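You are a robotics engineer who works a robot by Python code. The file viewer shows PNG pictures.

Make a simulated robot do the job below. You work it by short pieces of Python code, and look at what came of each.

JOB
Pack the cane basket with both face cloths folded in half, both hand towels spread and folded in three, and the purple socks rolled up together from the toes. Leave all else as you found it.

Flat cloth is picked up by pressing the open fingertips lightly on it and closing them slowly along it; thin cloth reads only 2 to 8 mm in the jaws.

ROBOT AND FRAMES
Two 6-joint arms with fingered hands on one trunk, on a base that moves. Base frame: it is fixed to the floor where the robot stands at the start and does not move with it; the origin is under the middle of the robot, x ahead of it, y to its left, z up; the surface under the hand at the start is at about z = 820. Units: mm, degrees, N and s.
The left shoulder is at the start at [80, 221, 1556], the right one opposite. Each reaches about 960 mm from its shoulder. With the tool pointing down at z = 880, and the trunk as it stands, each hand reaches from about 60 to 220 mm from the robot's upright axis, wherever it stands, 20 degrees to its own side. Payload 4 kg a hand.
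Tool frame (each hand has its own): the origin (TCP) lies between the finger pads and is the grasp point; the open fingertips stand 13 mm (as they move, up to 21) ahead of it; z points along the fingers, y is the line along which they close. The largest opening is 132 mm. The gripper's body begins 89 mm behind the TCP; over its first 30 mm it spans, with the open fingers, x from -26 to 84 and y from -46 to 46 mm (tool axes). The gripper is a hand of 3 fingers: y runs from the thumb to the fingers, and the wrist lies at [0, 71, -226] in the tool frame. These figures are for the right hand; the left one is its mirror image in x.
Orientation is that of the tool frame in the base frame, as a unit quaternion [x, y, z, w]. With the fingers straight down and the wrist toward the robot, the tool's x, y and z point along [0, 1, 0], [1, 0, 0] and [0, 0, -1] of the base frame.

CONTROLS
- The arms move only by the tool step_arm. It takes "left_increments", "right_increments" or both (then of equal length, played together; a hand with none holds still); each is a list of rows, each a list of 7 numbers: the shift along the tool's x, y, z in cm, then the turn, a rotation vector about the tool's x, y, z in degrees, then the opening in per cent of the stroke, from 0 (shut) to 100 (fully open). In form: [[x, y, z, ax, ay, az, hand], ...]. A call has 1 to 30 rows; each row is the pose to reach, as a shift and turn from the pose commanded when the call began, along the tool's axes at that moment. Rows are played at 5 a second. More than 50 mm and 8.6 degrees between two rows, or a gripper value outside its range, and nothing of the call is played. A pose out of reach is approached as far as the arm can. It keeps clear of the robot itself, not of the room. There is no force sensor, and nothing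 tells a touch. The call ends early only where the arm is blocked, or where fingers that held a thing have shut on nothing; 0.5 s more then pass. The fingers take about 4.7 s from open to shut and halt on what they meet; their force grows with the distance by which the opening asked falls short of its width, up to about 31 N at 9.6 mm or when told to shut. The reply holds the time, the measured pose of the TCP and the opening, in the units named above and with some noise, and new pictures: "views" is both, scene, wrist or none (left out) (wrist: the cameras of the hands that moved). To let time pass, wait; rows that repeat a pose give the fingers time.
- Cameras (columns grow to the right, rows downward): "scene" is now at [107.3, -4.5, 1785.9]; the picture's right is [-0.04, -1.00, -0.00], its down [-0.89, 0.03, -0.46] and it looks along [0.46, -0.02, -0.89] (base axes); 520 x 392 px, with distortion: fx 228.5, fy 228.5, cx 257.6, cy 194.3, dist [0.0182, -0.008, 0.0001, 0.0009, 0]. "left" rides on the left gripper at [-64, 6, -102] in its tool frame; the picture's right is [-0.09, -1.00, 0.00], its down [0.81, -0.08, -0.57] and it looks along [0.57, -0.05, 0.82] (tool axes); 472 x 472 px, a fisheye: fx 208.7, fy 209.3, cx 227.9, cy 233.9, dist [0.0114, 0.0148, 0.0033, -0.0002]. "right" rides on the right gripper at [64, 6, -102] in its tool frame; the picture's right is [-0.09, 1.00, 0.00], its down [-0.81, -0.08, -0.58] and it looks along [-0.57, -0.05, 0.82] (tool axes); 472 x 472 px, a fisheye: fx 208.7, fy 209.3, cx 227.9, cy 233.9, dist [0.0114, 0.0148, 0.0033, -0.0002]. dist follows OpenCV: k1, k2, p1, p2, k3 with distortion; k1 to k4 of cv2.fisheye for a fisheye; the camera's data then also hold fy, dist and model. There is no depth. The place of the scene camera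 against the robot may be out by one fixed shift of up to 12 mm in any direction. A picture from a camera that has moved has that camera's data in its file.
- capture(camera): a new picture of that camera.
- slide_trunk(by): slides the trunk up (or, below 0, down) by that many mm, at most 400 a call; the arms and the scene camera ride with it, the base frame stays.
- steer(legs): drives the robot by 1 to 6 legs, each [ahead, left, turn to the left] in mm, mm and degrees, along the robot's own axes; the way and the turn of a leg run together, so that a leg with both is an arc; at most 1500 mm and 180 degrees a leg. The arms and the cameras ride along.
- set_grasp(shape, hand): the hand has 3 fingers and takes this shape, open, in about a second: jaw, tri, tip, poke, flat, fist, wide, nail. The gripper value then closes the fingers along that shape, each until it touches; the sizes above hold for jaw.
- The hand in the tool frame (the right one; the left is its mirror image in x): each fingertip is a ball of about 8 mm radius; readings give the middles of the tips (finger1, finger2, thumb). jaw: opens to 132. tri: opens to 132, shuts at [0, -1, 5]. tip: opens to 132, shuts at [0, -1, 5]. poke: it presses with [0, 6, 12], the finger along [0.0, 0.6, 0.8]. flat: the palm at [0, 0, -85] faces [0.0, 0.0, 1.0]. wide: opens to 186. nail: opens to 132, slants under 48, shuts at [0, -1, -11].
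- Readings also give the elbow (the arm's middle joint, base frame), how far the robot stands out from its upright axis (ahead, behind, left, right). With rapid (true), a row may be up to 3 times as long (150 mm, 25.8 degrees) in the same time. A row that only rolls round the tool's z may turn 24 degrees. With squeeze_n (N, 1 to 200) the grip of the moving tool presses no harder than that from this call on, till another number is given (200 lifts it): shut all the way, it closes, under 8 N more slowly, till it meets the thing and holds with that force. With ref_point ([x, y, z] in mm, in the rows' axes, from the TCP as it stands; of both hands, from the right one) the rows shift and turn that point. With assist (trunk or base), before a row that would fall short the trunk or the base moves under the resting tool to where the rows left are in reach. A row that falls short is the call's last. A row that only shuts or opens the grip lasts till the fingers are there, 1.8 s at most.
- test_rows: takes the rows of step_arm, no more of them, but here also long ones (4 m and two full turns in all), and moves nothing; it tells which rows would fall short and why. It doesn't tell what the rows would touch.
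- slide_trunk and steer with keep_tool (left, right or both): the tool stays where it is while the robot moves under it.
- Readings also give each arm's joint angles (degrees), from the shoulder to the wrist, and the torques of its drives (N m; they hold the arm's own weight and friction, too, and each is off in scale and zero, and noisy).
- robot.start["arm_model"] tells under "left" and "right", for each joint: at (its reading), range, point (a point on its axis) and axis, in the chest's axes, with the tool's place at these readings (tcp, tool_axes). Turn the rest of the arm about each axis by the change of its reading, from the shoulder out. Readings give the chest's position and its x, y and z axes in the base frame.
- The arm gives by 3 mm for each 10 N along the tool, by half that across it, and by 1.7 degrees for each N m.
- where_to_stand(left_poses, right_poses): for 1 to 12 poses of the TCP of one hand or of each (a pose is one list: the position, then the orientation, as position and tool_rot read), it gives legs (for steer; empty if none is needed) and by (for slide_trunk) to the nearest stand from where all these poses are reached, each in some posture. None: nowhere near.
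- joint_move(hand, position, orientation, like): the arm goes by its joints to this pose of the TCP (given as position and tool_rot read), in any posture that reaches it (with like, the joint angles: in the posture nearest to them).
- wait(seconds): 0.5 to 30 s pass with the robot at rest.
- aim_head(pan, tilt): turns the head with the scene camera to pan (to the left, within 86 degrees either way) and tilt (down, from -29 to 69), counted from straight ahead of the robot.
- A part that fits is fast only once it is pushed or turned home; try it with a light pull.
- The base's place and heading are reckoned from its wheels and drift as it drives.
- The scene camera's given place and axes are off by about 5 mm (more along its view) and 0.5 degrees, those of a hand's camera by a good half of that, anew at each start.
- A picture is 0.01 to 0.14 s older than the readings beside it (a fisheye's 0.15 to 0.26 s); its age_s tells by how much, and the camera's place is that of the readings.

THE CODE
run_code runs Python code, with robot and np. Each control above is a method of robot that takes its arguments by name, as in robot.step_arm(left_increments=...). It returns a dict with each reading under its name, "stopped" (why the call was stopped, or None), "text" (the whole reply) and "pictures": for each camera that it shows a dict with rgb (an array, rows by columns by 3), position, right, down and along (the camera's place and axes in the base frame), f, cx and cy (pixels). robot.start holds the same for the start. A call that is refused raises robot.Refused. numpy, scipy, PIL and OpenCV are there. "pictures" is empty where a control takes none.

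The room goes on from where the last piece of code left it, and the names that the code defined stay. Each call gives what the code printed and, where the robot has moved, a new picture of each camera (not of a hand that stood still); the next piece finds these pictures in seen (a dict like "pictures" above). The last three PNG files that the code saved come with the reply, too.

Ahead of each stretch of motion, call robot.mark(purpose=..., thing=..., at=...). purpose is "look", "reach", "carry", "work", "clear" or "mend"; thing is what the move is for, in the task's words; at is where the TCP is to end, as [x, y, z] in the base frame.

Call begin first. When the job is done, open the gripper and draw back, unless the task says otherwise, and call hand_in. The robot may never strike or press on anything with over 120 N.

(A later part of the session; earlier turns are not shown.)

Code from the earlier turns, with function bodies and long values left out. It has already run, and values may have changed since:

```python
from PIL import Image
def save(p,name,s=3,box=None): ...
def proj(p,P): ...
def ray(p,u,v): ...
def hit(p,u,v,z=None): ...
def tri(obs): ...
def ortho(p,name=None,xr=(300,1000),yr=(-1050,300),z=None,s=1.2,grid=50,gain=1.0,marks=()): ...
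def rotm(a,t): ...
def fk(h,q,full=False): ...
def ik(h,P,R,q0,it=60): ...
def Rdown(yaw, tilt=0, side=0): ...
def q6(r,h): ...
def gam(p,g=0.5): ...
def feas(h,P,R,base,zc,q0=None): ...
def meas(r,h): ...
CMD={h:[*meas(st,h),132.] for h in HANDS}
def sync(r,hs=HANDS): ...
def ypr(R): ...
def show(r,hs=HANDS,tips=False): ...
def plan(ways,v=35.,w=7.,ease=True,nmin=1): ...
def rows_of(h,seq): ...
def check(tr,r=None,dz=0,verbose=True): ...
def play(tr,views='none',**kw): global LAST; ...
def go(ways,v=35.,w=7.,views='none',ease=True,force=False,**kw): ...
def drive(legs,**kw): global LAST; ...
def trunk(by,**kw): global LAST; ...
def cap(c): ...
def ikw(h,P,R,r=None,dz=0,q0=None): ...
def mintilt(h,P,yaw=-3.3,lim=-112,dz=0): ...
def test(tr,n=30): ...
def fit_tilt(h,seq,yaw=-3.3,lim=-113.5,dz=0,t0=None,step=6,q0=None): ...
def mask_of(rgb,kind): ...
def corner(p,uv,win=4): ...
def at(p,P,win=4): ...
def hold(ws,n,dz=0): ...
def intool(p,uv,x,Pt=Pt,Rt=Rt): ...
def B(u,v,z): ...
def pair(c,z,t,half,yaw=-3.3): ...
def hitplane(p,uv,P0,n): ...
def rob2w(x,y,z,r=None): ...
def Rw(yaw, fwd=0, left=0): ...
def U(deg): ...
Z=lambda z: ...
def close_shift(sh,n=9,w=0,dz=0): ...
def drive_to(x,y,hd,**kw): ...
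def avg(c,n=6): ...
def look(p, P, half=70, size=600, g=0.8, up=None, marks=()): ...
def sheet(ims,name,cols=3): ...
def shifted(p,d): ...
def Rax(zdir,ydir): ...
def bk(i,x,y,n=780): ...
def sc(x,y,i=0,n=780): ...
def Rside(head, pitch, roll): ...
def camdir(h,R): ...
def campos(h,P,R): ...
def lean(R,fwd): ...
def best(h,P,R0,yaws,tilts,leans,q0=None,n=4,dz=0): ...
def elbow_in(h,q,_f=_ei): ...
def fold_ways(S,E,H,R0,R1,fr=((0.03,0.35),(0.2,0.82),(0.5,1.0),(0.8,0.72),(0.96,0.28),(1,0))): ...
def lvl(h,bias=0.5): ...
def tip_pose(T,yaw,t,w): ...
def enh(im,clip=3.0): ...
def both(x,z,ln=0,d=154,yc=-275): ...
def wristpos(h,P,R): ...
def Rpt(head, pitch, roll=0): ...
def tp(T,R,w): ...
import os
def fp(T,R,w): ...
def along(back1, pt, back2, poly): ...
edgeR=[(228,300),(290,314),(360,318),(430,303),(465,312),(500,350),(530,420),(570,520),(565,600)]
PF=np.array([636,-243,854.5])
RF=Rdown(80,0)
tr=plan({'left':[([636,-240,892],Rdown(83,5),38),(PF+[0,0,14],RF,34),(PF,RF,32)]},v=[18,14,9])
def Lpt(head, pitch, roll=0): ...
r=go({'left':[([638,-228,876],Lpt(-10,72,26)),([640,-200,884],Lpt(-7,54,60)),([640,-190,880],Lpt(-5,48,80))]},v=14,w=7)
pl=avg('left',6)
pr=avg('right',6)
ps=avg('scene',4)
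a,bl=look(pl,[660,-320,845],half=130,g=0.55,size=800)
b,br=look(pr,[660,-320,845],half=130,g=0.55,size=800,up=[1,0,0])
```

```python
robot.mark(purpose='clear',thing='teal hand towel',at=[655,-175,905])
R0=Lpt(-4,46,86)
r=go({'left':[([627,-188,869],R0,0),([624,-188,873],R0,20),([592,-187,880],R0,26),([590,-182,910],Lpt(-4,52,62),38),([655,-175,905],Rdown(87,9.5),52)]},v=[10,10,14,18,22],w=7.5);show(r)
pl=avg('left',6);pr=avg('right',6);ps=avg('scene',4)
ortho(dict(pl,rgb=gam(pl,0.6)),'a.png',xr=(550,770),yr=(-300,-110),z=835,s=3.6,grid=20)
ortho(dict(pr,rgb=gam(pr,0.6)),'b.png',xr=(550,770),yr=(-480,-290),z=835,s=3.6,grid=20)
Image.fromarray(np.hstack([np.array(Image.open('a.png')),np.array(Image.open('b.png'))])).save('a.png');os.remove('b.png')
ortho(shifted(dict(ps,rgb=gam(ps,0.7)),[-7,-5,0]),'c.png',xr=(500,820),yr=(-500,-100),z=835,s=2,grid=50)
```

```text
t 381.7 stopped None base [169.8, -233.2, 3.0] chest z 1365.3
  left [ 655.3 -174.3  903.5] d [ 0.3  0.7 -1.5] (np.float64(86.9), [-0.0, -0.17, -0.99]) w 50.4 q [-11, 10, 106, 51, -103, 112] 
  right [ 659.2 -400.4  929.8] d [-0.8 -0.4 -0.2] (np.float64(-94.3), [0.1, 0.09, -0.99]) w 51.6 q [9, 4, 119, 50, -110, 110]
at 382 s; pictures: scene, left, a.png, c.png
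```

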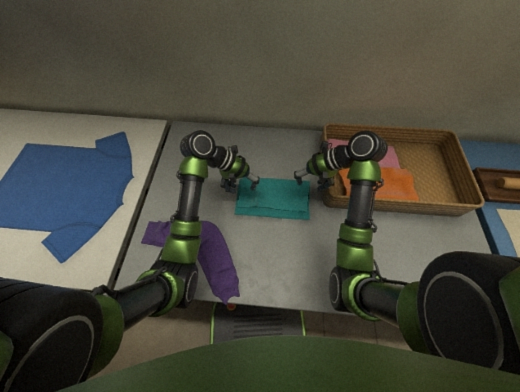

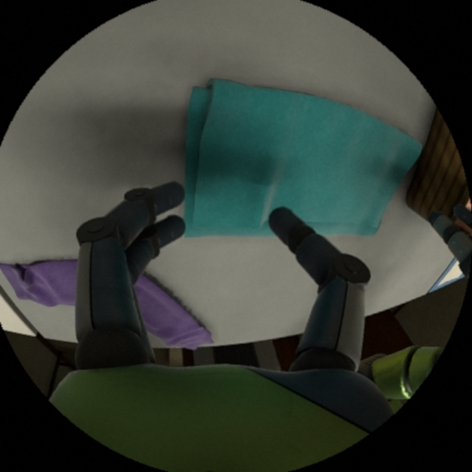

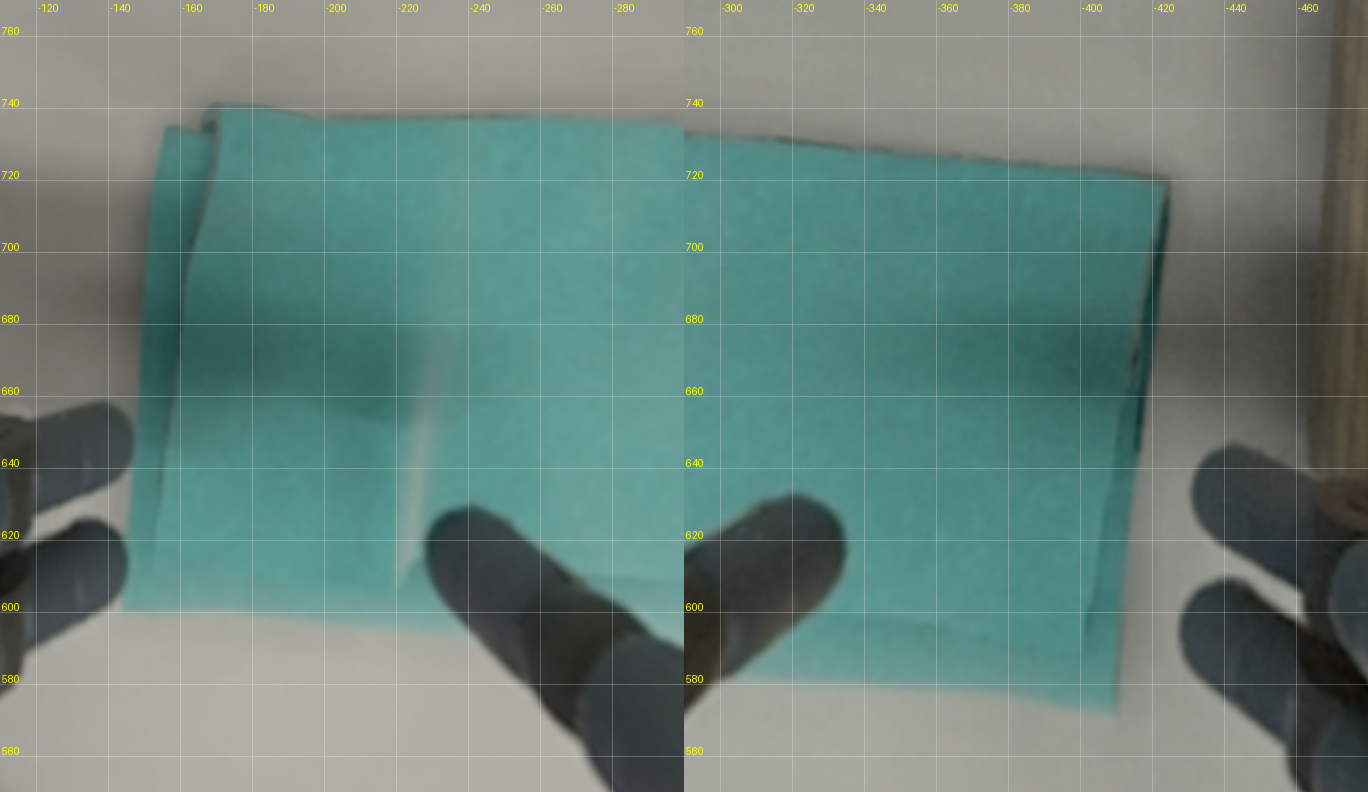

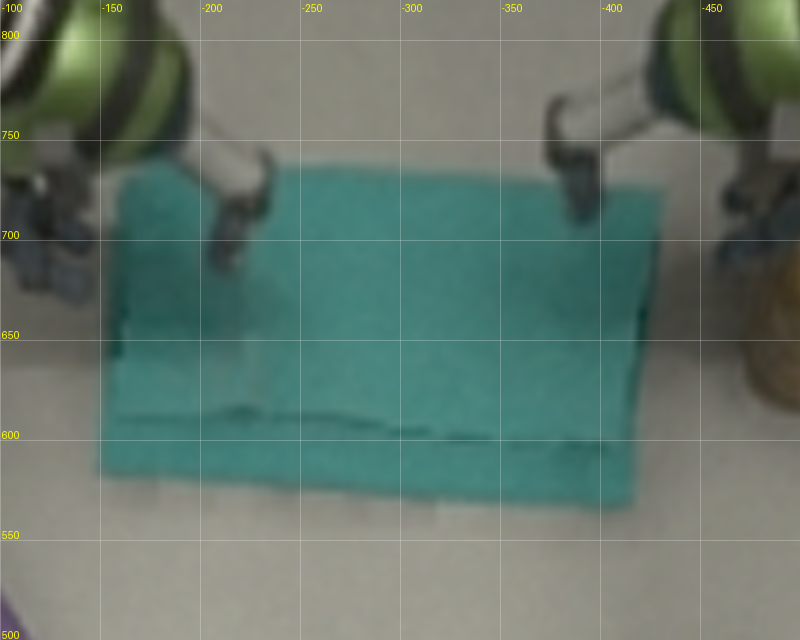

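```python
def scoop(T,yaw,n=13,out=10):
    rows=[]
    for k in range(1,n+1):
        f=k/n;w=52*(1-f);t=min(16.5,np.degrees(np.arcsin(min(1,11.5/(w+18)))))
        Tk=np.array(T,float)+U(yaw)*out*max(0,(f-0.55)/0.45);Tk[2]=837 if t<16.5 else max(834.5,825.5+(w+18)*np.sin(np.radians(16.5)))
        rows.append(tip_pose(Tk,yaw,t,w))
    return rows
TL=np.array([659,-207,837.])
print(np.round(scoop(TL,86.5)[-1][0],1))
robot.mark(purpose='reach',thing='teal hand towel',at=np.round(scoop(TL,86.5)[-1][0]).tolist())
tr=plan({'left':[tip_pose(TL+Z(18),86.5,9.5,52),tip_pose(TL+Z(1.5),86.5,9.5,52)]},v=[18,9])
tr['left']+=[(P+Z(1.5),R,w) for P,R,w in scoop(TL,86.5)]
assert check(tr)
r=play(tr);show(r,['left'],tips=True)
pl=avg('left',4);pr=avg('right',4)
sheet([look(pl,CMD['left'][0],half=90,g=0.55,size=700)[0],look(pr,CMD['left'][0],half=90,g=0.55,size=700)[0]],'a.png',2)
```

```text
[ 660.2 -187.   836.5]
left rows 20 maxerr 0 at 16 qmin [-11, 9, 93, 50, -102, 101] qmax [-9, 10, 104, 57, -94, 111] maxdq 2.0
t 386.4 stopped None base [169.8, -233.2, 3.0] chest z 1365.3
  left [ 661.2 -186.2  836.2] d [ 1.   0.8 -1.8] (np.float64(86.3), [-0.01, -0.28, -0.96]) w 17.7 q [-9, 8, 94, 57, -94, 101] [[-12.0, 12.3, 3.2], [12.8, 11.7, 3.2], [0.6, -11.9, 0.5]]
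at 386 s; pictures: scene, left, a.png
```

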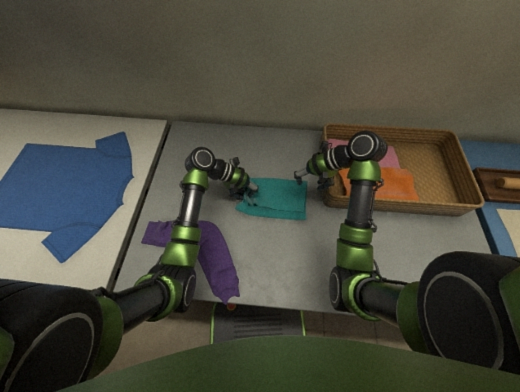

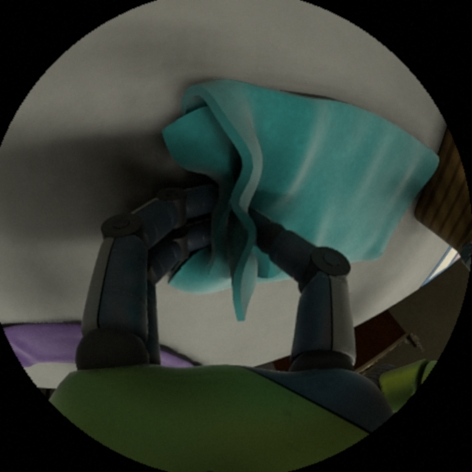

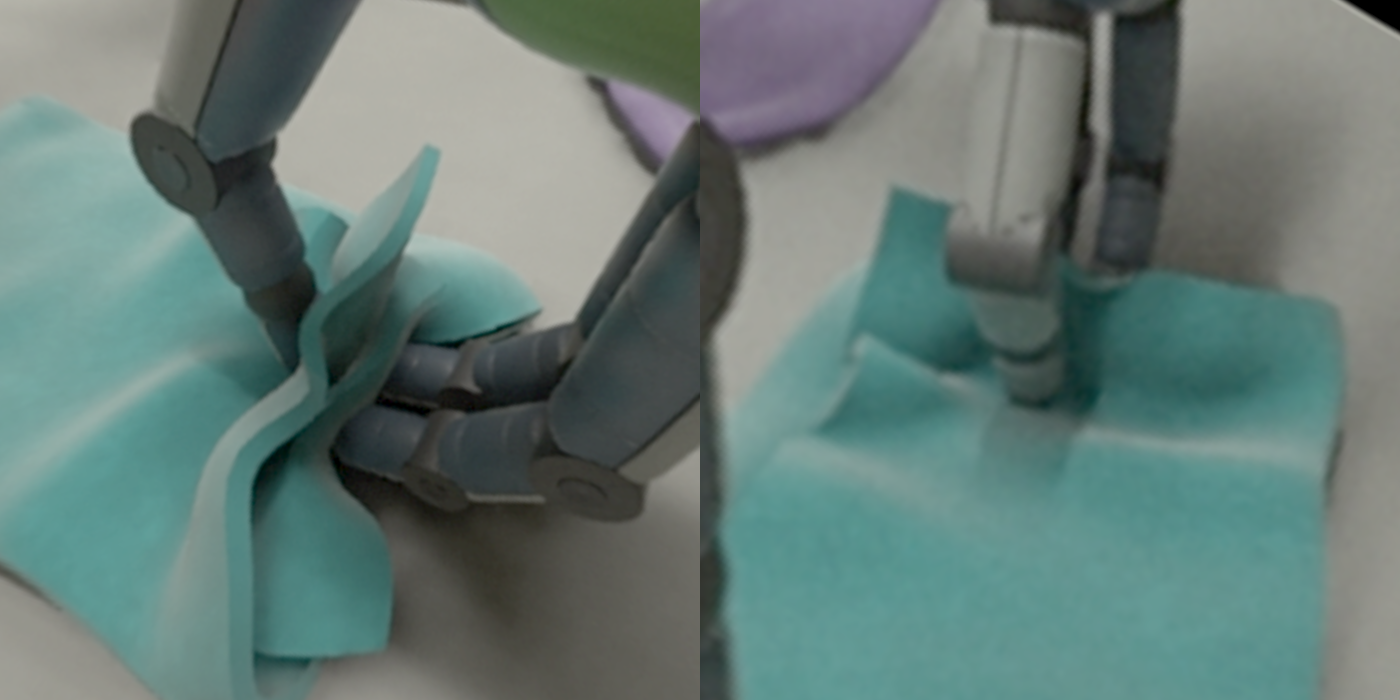

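```python
PLc,RLc,_=CMD['left']
TR=np.array([651,-338,837.])
r=go({'left':[(PLc+[0.5,8,2],RLc),(PLc+[1,15,2],RLc)],'right':[tip_pose(TR+[2,-6,60],-93.5,8,52),tip_pose(TR+Z(26),-93.5,9.5,52)]},v=[20,16]);show(r,tips=True)
pr=avg('right',5)
P,R,_=tip_pose(TR,-93.5,9.5,52);tps=[P+R@np.array(f) for f in r['right_fingertips']]
ortho(dict(pr,rgb=gam(pr,0.6)),'a.png',xr=(550,770),yr=(-480,-290),z=829,s=3.6,grid=20,marks=tps)
```

```text
t 388.1 stopped None base [169.8, -233.2, 3.0] chest z 1365.3
  left [ 662.2 -171.6  838.3] d [ 1.   0.4 -1.7] (np.float64(86.3), [-0.01, -0.28, -0.96]) w 17.6 q [-7, 8, 94, 57, -96, 100] [[-12.0, 12.3, 3.2], [12.6, 11.0, 3.5], [0.6, -11.9, 0.5]]
  right [ 648.6 -373.5  861.8] d [-0.2 -0.3 -0.2] (np.float64(-93.6), [0.01, 0.17, -0.99]) w 51.6 q [7, 1, 109, 51, -104, 105] [[12.6, 33.3, 5.1], [-11.9, 35.1, 5.2], [-0.5, -34.2, 4.3]]
at 388 s; pictures: scene, right, left, a.png
```

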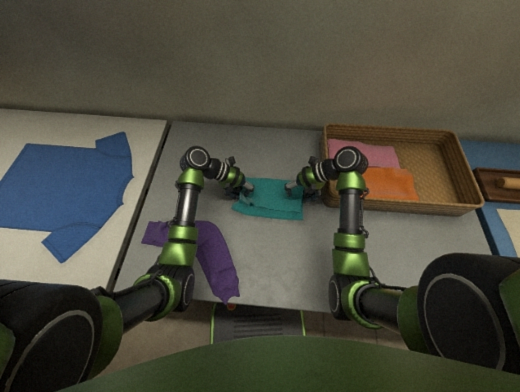

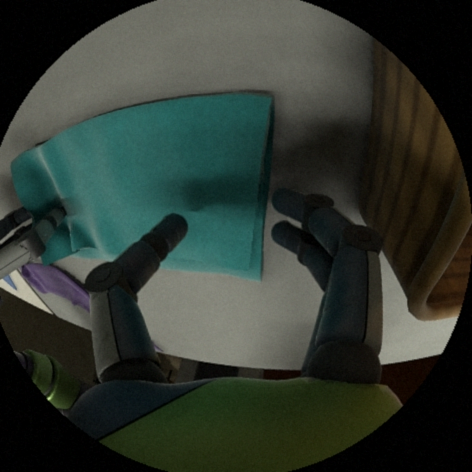

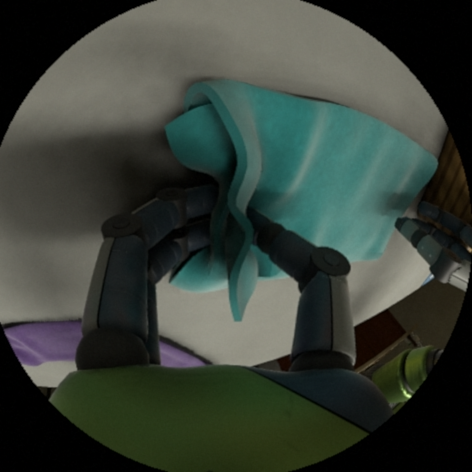

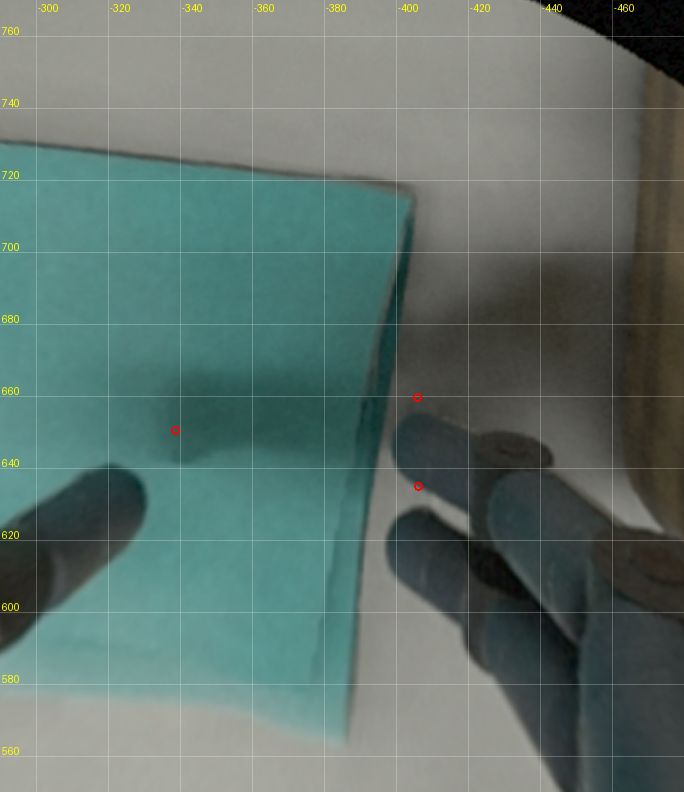

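```python
TR=np.array([649,-340,837.])
tr=plan({'right':[tip_pose(TR+Z(10),-95.5,9.5,52),tip_pose(TR,-95.5,9.5,52)]},v=[12,8])
tr['right']+=scoop(TR,-95.5,out=6)
assert check(tr)
r=play(tr);show(r,tips=True)
pl=avg('left',4);pr=avg('right',4)
sheet([look(pl,CMD['right'][0],half=90,g=0.55,size=700)[0],look(pr,CMD['right'][0],half=90,g=0.55,size=700)[0]],'a.png',2)
```

```text
right rows 18 maxerr 0 at 2 qmin [8, 0, 103, 50, -103, 101] qmax [9, 2, 107, 57, -97, 104] maxdq 1.0
t 392.3 stopped None base [169.8, -233.2, 3.0] chest z 1365.3
  left [ 662.  -171.5  838.3] d [ 0.8  0.5 -1.7] (np.float64(86.3), [-0.01, -0.28, -0.96]) w 17.6 q [-7, 8, 94, 57, -96, 100] [[-12.0, 12.3, 3.2], [12.6, 11.0, 3.5], [0.6, -11.9, 0.5]]
  right [ 646.7 -356.6  836.9] d [-0.8 -0.7  0.4] (np.float64(-95.3), [0.03, 0.28, -0.96]) w 16.2 q [9, -1, 104, 57, -98, 101] [[12.3, 9.3, 1.2], [-12.4, 10.5, 2.4], [-0.3, -9.5, -0.9]]
at 393 s; pictures: scene, right, a.png
```

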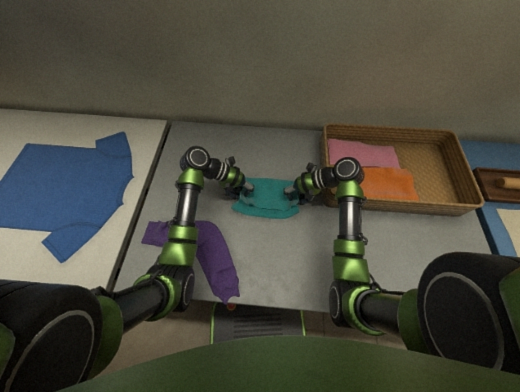

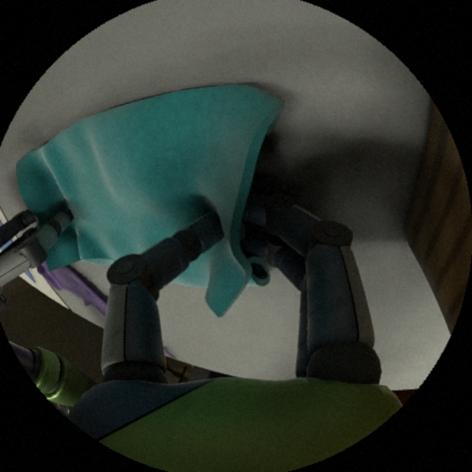

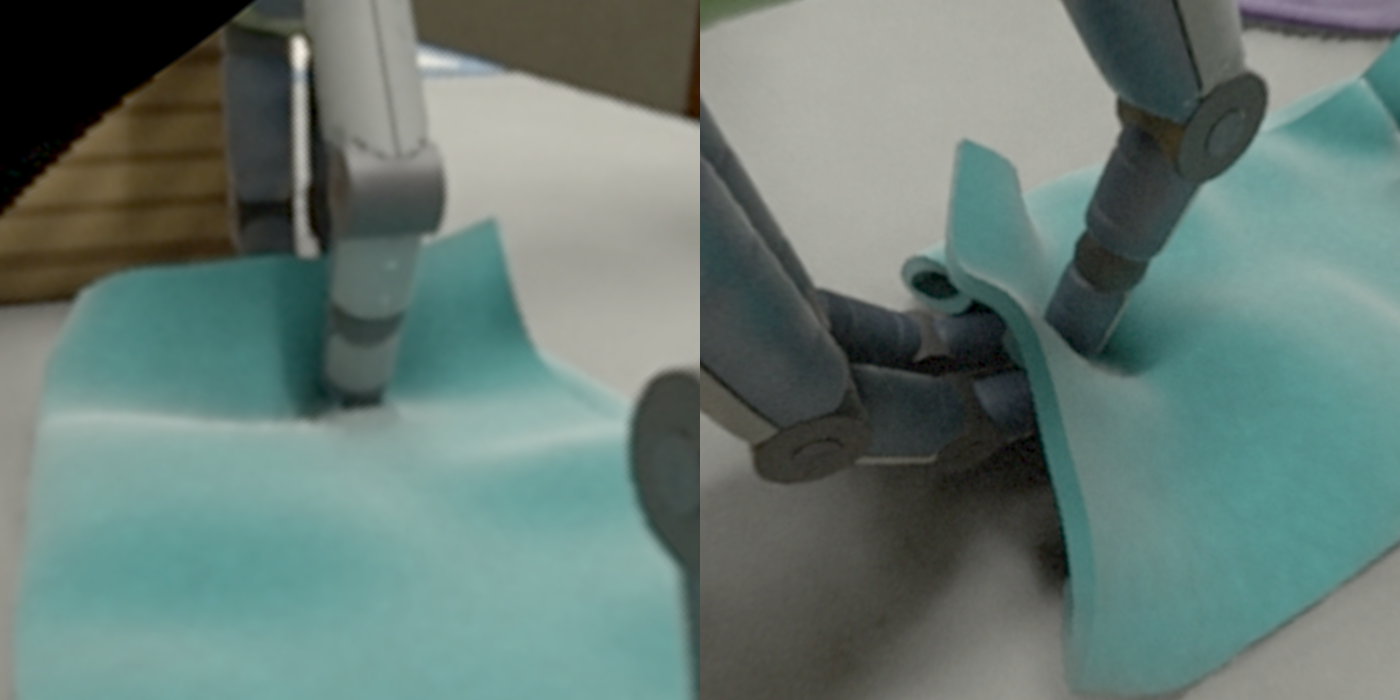

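```python
robot.mark(purpose='carry',thing='teal hand towel',at=[700,-672,870])
r=trunk(150);show(r)
ps=cap('scene');pl=avg('left',2);pr=avg('right',2)
C=(CMD['left'][0]+CMD['right'][0])/2-Z(25)
sheet([look(ps,C,half=200)[0],look(pl,C,half=160,g=0.6)[0],look(pr,C,half=160,g=0.6)[0]],'a.png')
save(gam(pl,0.65),'l.png',2);save(gam(pr,0.65),'r.png',2)
```

```text
t 394.9 stopped None base [169.8, -233.2, 3.0] chest z 1514.6
  left [ 662.4 -171.8  986.3] d [0. 0. 0.] (np.float64(86.2), [-0.01, -0.28, -0.96]) w 17.4 q [-7, 8, 94, 57, -96, 100] 
  right [ 647.2 -356.3  985.3] d [0. 0. 0.] (np.float64(-95.3), [0.03, 0.28, -0.96]) w 13.7 q [9, -1, 104, 57, -98, 101]
at 395 s; pictures: scene, right, left, a.png, l.png, r.png
```

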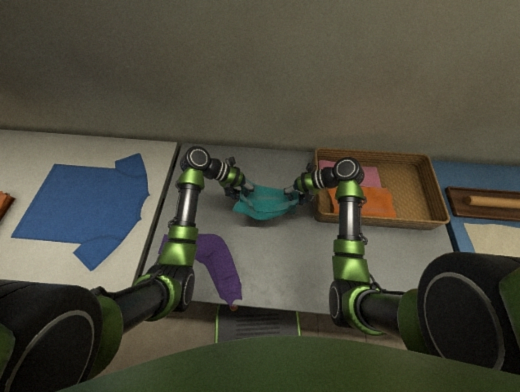

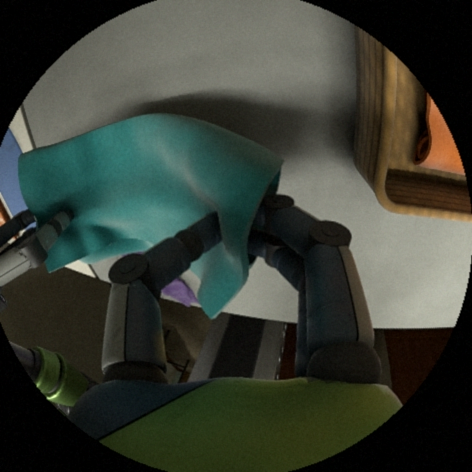

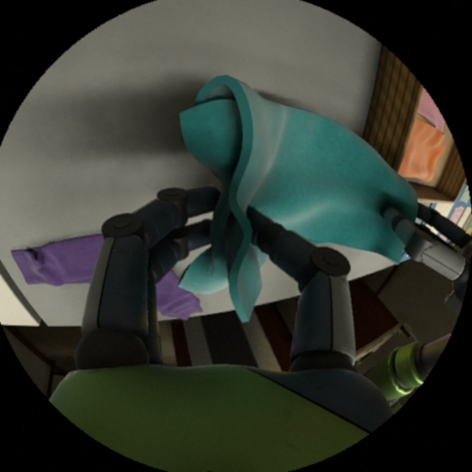

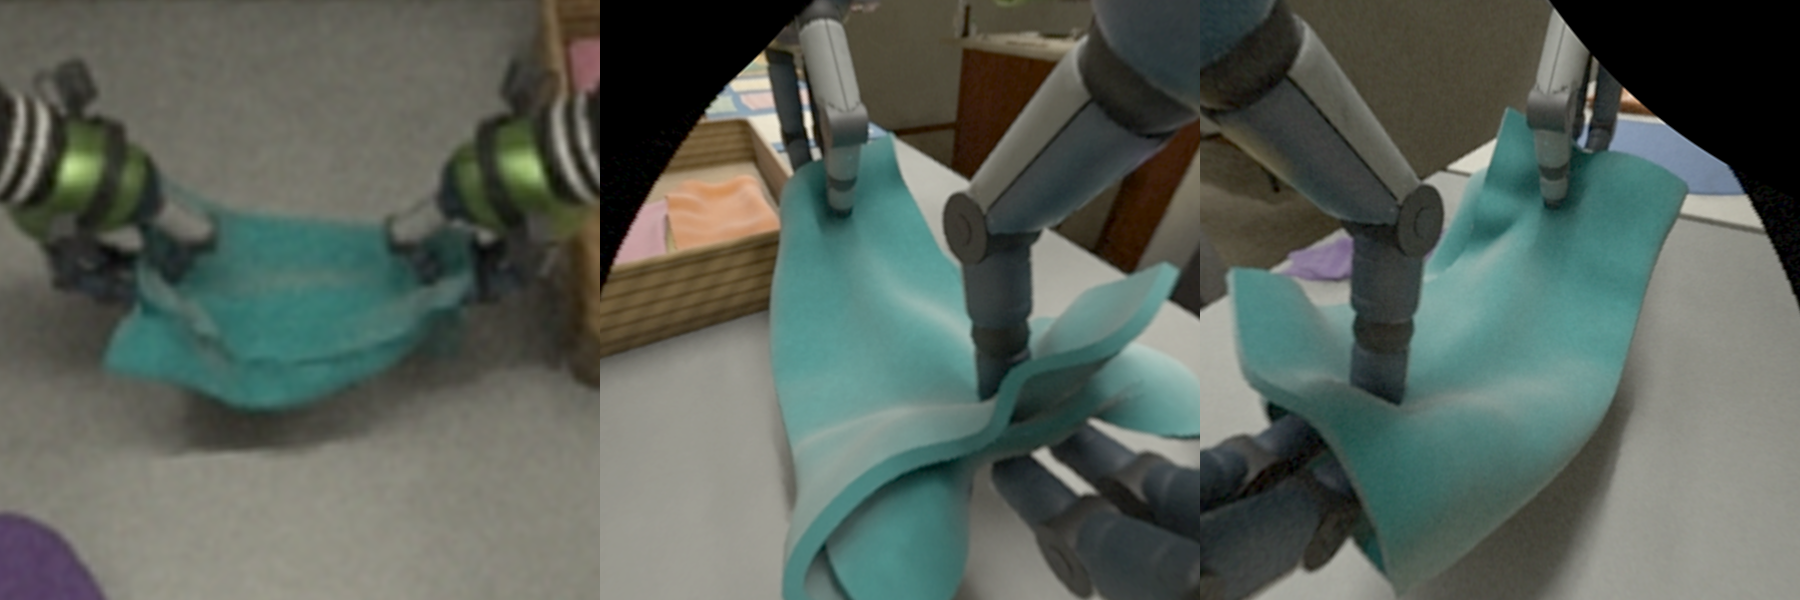

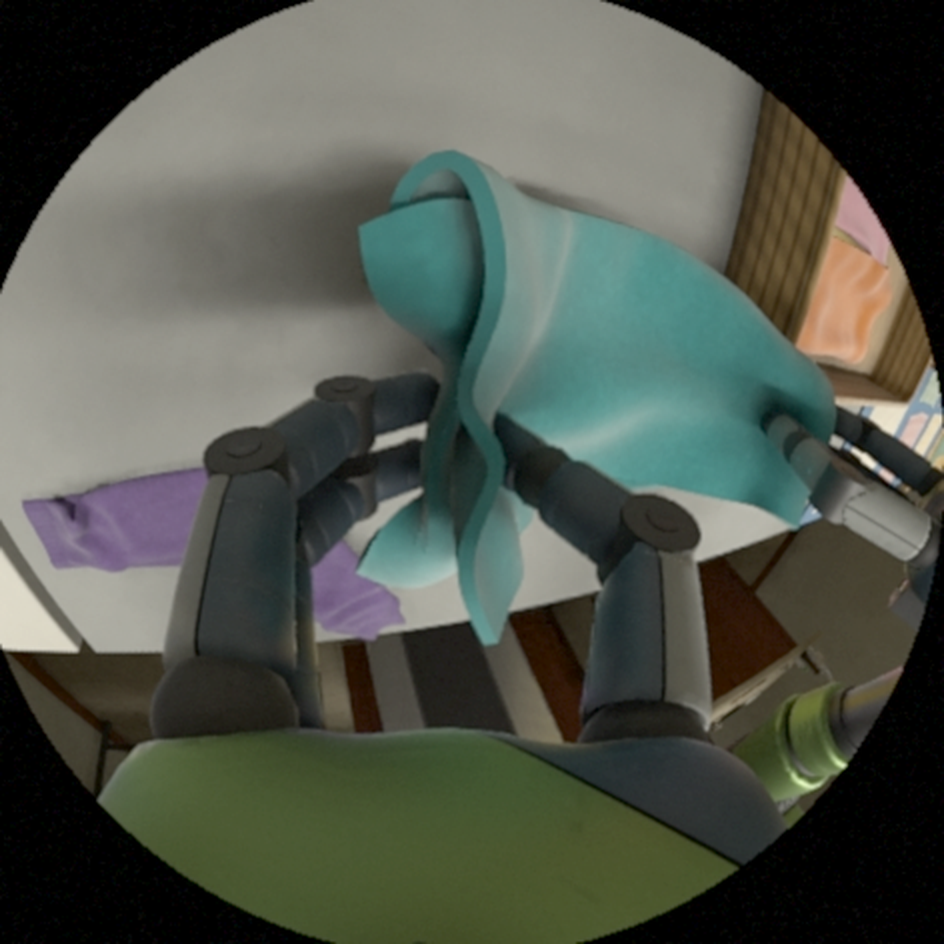

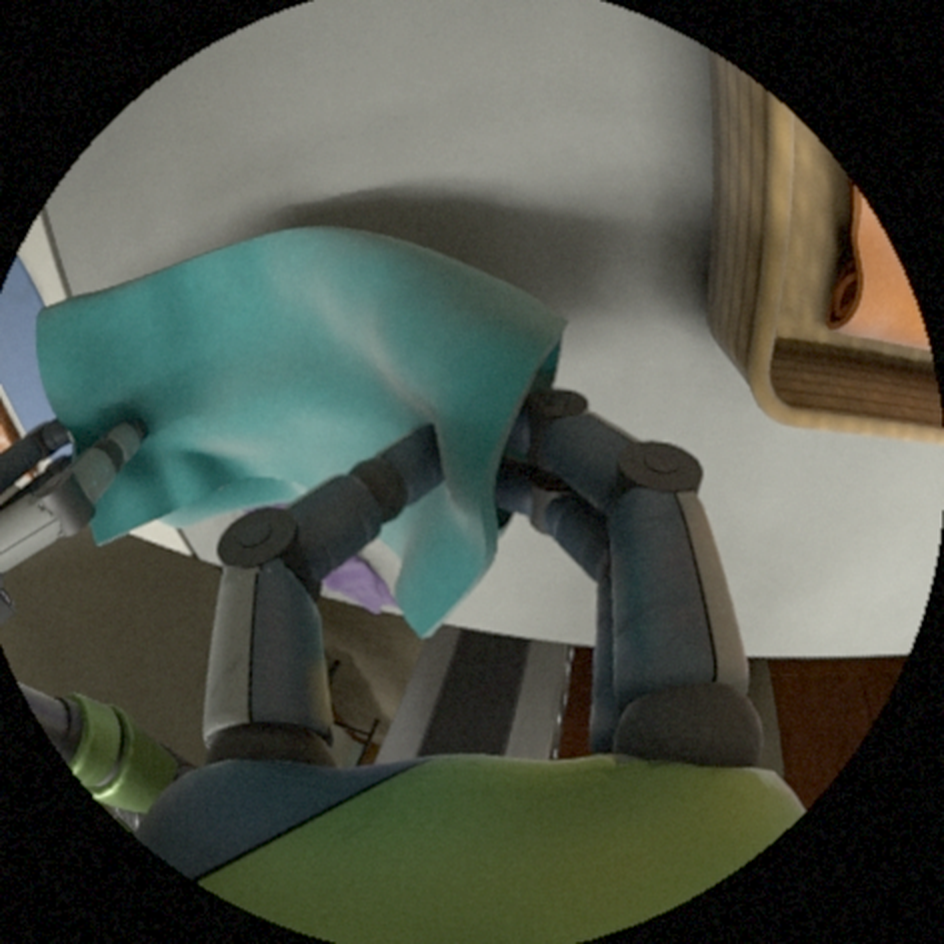

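```python
ps=avg('scene',12);pl=avg('left',6);pr=avg('right',6)
a,bs=look(ps,[640,-264,960],half=170,g=0.6,size=900)
Image.fromarray(np.hstack([a,enh(a)])).save('a.png')
b,br=look(pr,[640,-350,965],half=70,g=0.5,size=800);c,bl=look(pl,[640,-280,950],half=110,g=0.5,size=800)
sheet([b,c],'b.png',2)
print(tri([(pr,283,161),(pl,415,200)]),tri([(pr,155,113),(pl,330,120)]))
```

```text
(array([ 674.20138052, -388.48574365,  986.0487768 ]), [7.8, 7.8]) (array([ 722.46077106, -286.35206158,  924.65666861]), [1.5, 1.5])
at 395 s; pictures: a.png, b.png
```

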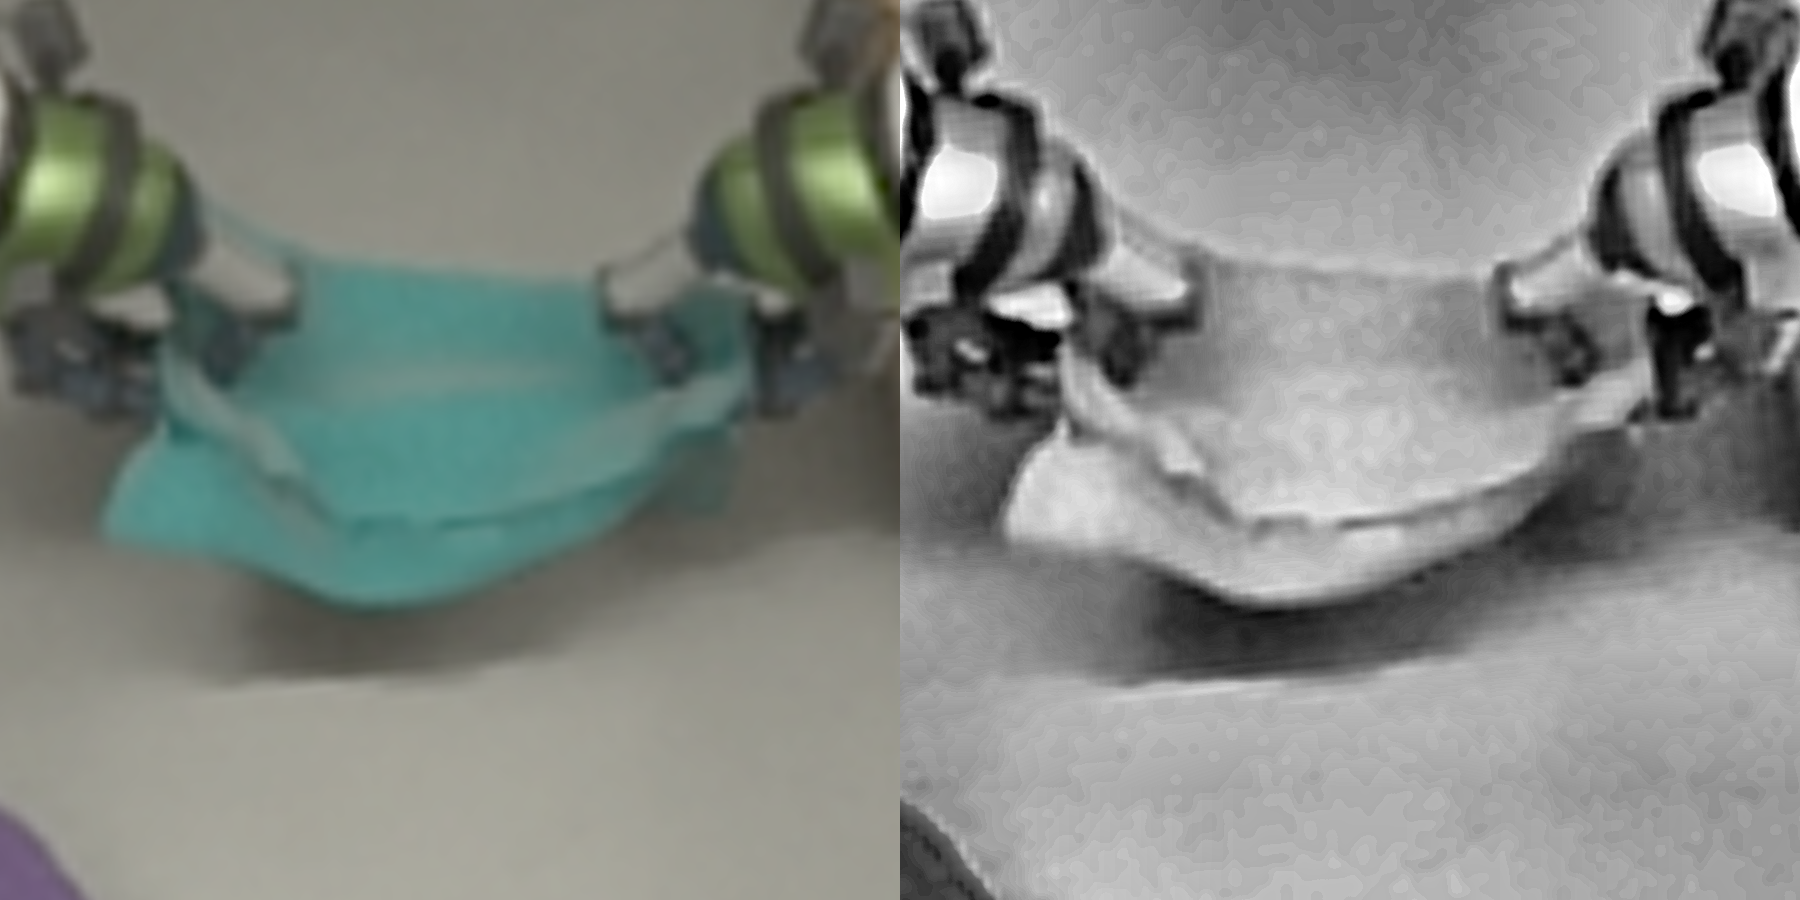

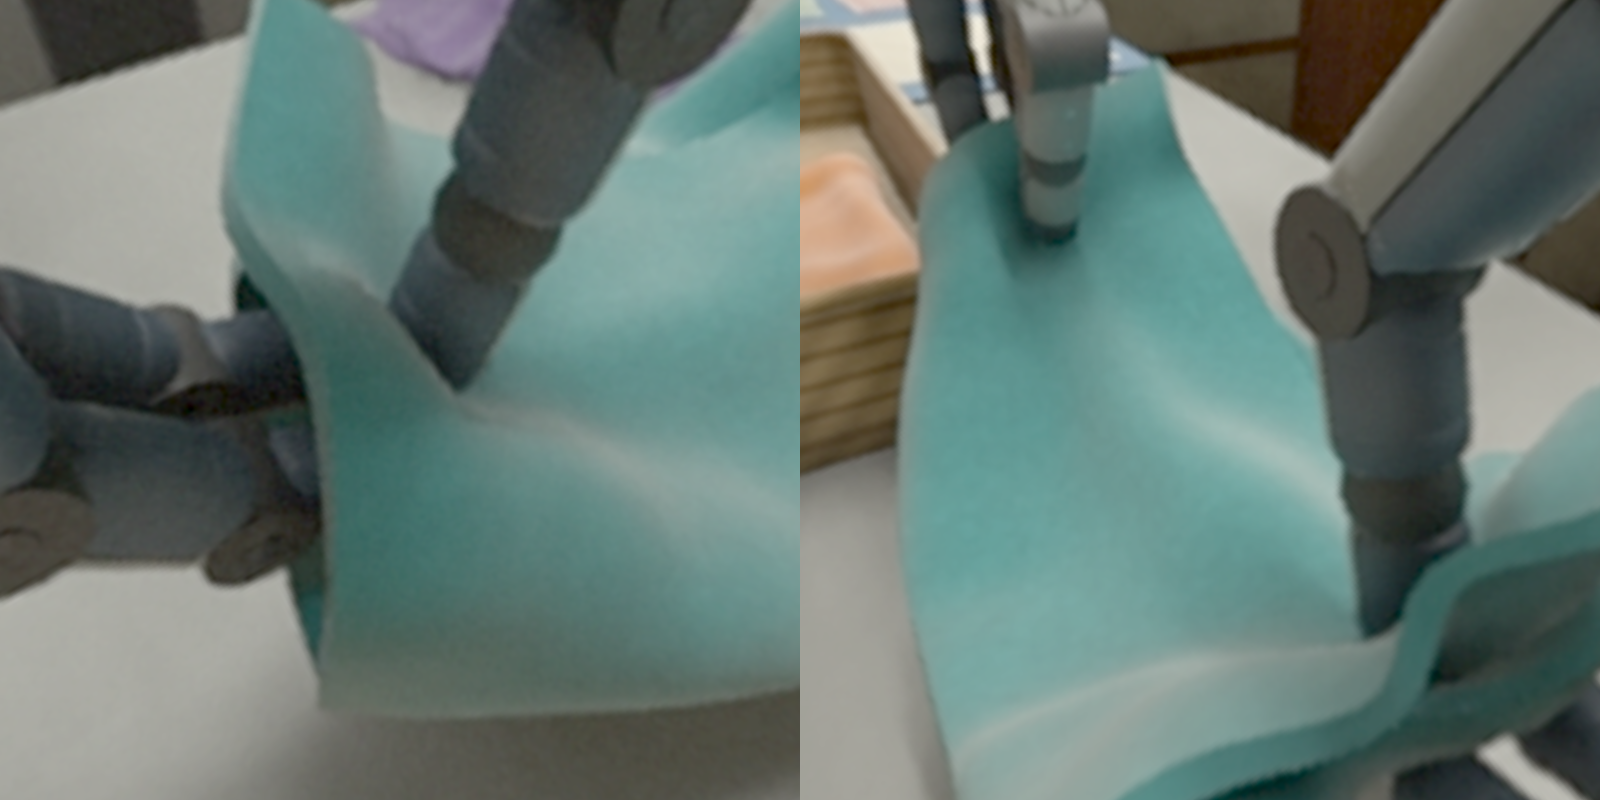

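```python
ways={'left':[([680,-190,1008],Rdown(86.3,14)),([707,-247,1012],Rdown(86.3,12))],'right':[([666,-378,1008],Rdown(-95,16.5)),([695,-436,1012],Rdown(-94.5,16.5))]}
r=go(ways,v=24)
r=drive_to(169.8,-563,3.0);show(r)
ps=avg('scene',4);pl=avg('left',3);pr=avg('right',3)
ortho(dict(pl,rgb=gam(pl,0.6)),'a.png',xr=(580,900),yr=(-700,-440),z=845,s=2.4,grid=20)
ortho(dict(pr,rgb=gam(pr,0.6)),'b.png',xr=(580,900),yr=(-980,-700),z=845,s=2.4,grid=20)
Image.fromarray(np.hstack([np.array(Image.open('a.png')),np.array(Image.open('b.png'))])).save('a.png');os.remove('b.png')
```

```text
t 399.5 stopped None base [167.1, -575.5, 3.2] chest z 1514.6
  left [ 705.9 -589.4 1013.2] d [0. 0. 0.] (np.float64(86.4), [-0.01, -0.21, -0.98]) w 17.6 q [-17, 18, 88, 51, -91, 108] 
  right [ 694.3 -778.9 1012.5] d [0. 0. 0.] (np.float64(-94.7), [0.02, 0.28, -0.96]) w 13.7 q [18, 9, 97, 59, -108, 98]
at 400 s; pictures: scene, right, left, a.png
```

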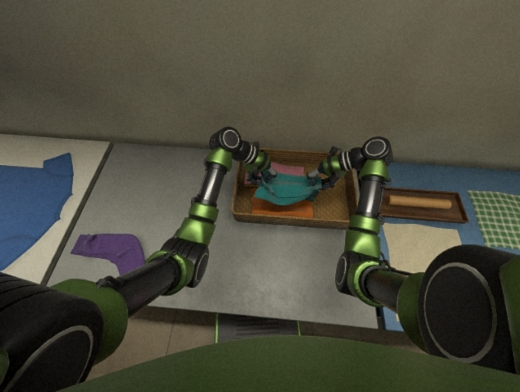

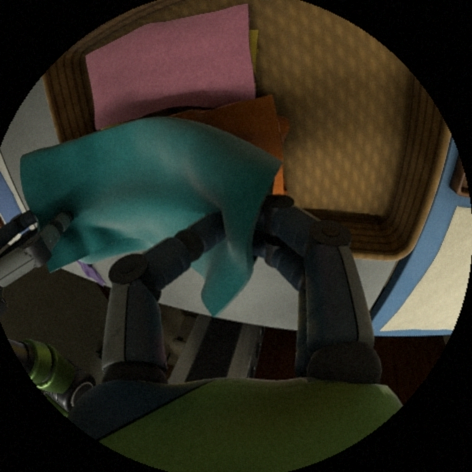

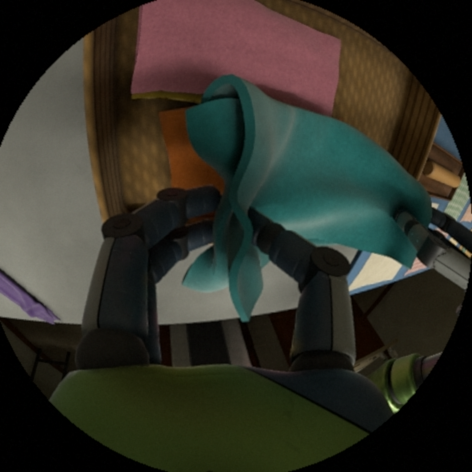

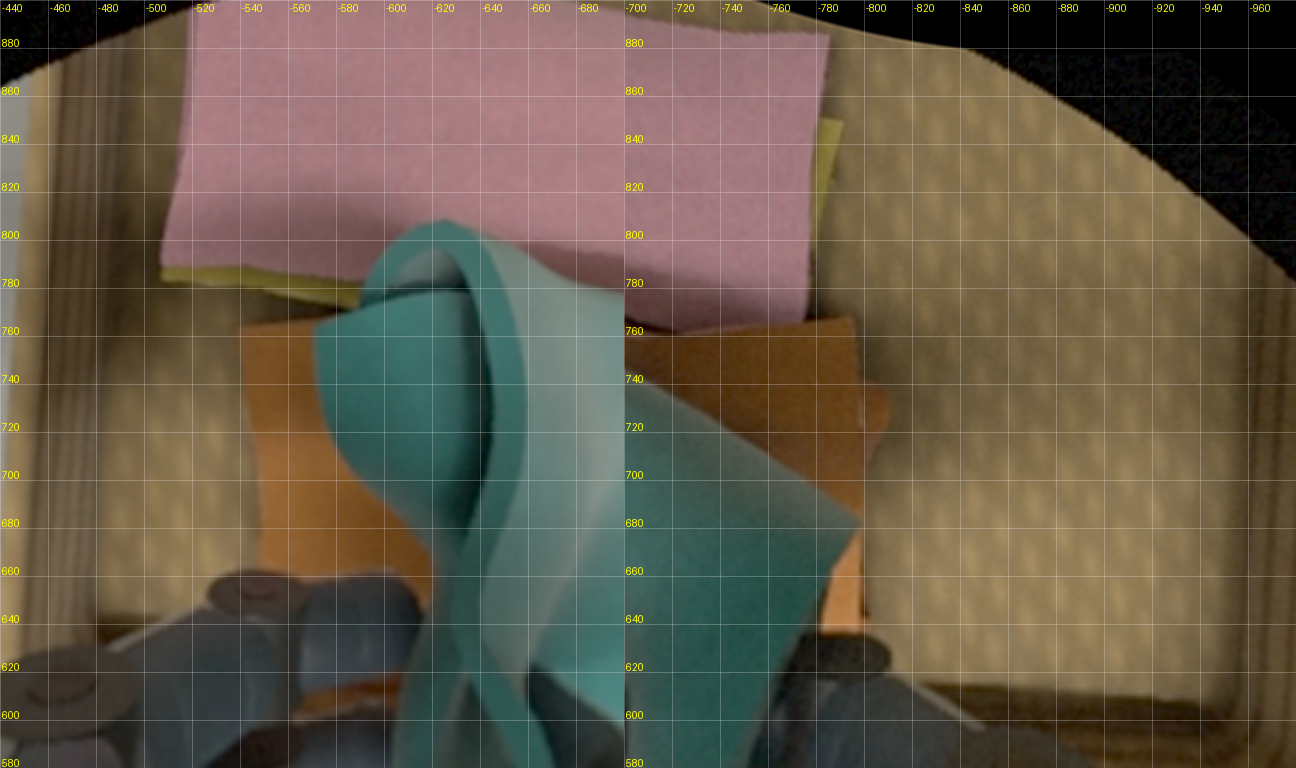

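```python
ways={'left':[([714,-578,950],Rdown(86.3,12)),([714,-577,900],Rdown(86.3,12)),([713,-577,868],Rdown(86.3,13))],
      'right':[([703,-767,950],Rdown(-94.3,16.5)),([703,-766,900],Rdown(-94.3,16.5)),([701,-766,868],Rdown(-94.3,16.5))]}
tr=plan(ways,v=[26,18,12]);check(tr)
r=go(ways,v=[26,18,12]);show(r,tips=True)
ps=avg('scene',4);pl=avg('left',3);pr=avg('right',3)
ims=[look(ps,[705,-672,860],half=200)[0],look(pl,[705,-620,860],half=130,g=0.6)[0],look(pr,[700,-730,860],half=130,g=0.6)[0]]
sheet(ims,'a.png')
```

```text
left rows 10 maxerr 0 at 8 qmin [-17, 18, 57, 51, -90, 86] qmax [-15, 21, 84, 54, -76, 106] maxdq 4.0
right rows 10 maxerr 0 at 7 qmin [16, 10, 69, 55, -106, 77] qmax [18, 12, 94, 59, -93, 96] maxdq 4.0
t 402.0 stopped None base [167.1, -575.4, 3.2] chest z 1514.6
  left [ 713.3 -575.8  868.7] d [0.3 1.2 0.7] (np.float64(86.4), [-0.01, -0.22, -0.97]) w 17.6 q [-15, 20, 59, 54, -76, 86] [[-12.0, 12.3, 3.2], [11.7, 12.9, 3.5], [-0.5, -10.7, 0.9]]
  right [ 701.1 -764.3  868.8] d [0.1 1.7 0.8] (np.float64(-94.2), [0.02, 0.28, -0.96]) w 13.7 q [16, 11, 70, 56, -93, 78] [[12.2, 8.4, 3.2], [-12.1, 9.0, 3.1], [0.4, -9.2, 0.3]]
at 403 s; pictures: scene, right, left, a.png
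```

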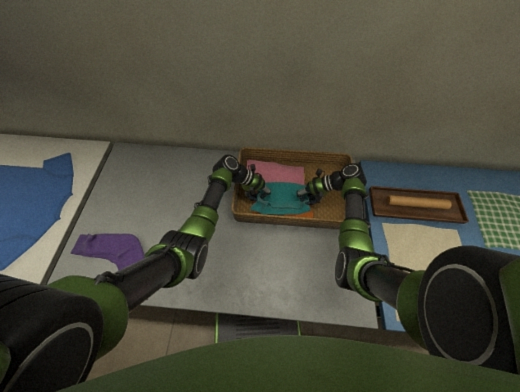

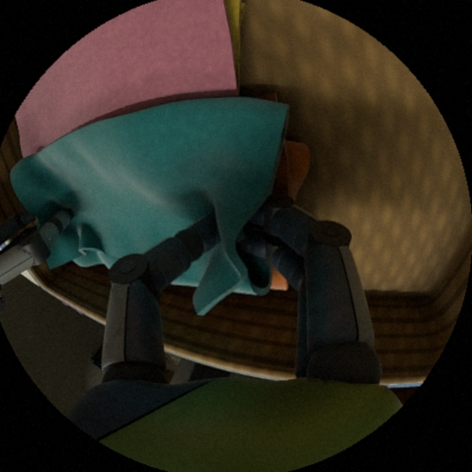

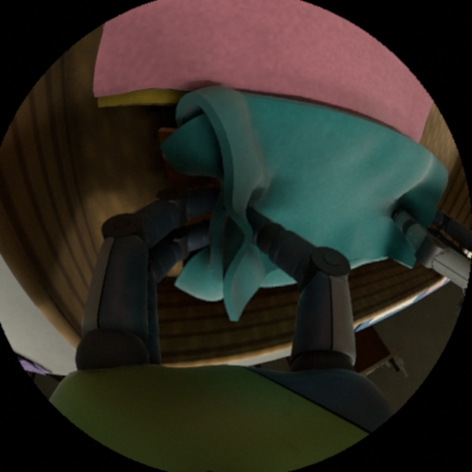

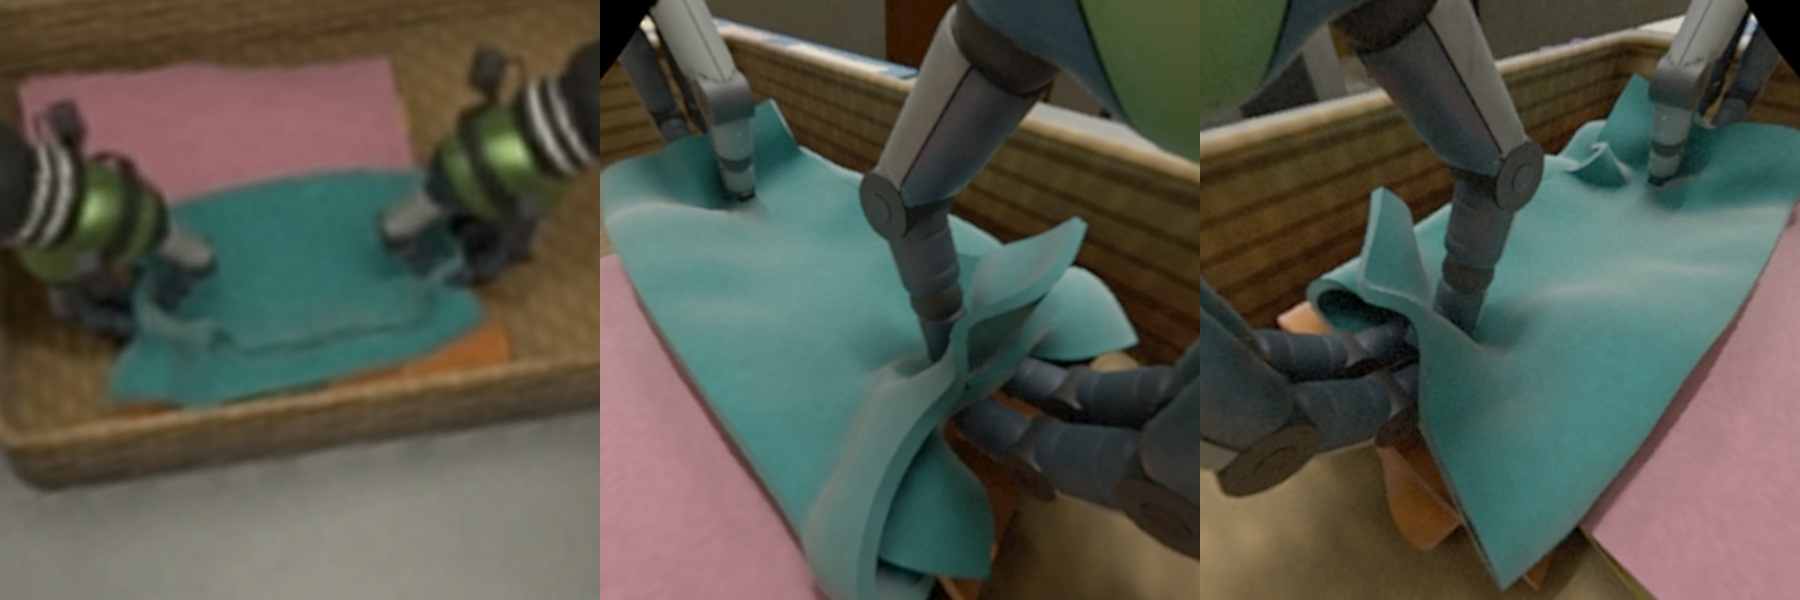

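```python
robot.mark(purpose='clear',thing='teal hand towel',at=[690,-672,965])
ways={'left':[([713.5,-571,869],Rdown(86.3,11),20),([714.5,-558,874],Rdown(86.3,5),30),([715.5,-539,879],Rdown(86.3,0),28),([714,-537,905],Rdown(86.3,0),28),([690,-535,965],Rdown(86.3,2),36)],
      'right':[([700.5,-771,869],Rdown(-94.3,14),20),([699.5,-787,873],Rdown(-94.3,7),34),([698,-815,879],Rdown(-94.3,2),36),([695,-825,905],Rdown(-95,2),38),([670,-815,965],Rdown(-98,4),42)]}
r=go(ways,v=[9,9,11,16,28]);show(r)
ps=avg('scene',4);pl=avg('left',4);pr=avg('right',4)
ims=[look(ps,[705,-672,860],half=200)[0],look(pl,[705,-600,860],half=130,g=0.6)[0],look(pr,[700,-750,860],half=130,g=0.6)[0]]
sheet(ims,'a.png')
ortho(dict(pl,rgb=gam(pl,0.6)),'b.png',xr=(580,860),yr=(-860,-480),z=862,s=2.4,grid=20)
```

```text
t 406.5 stopped None base [167.1, -575.4, 3.2] chest z 1514.6
  left [ 690.1 -533.4  964.9] d [ 0.1  1.6 -0.1] (np.float64(86.4), [-0.0, -0.03, -1.0]) w 33.8 q [-16, 14, 88, 41, -92, 104] 
  right [ 670.2 -813.8  964.9] d [ 0.2  1.2 -0.1] (np.float64(-98.1), [0.01, 0.07, -1.0]) w 40.8 q [18, 5, 99, 45, -104, 94]
at 407 s; pictures: scene, right, left, a.png, b.png
```

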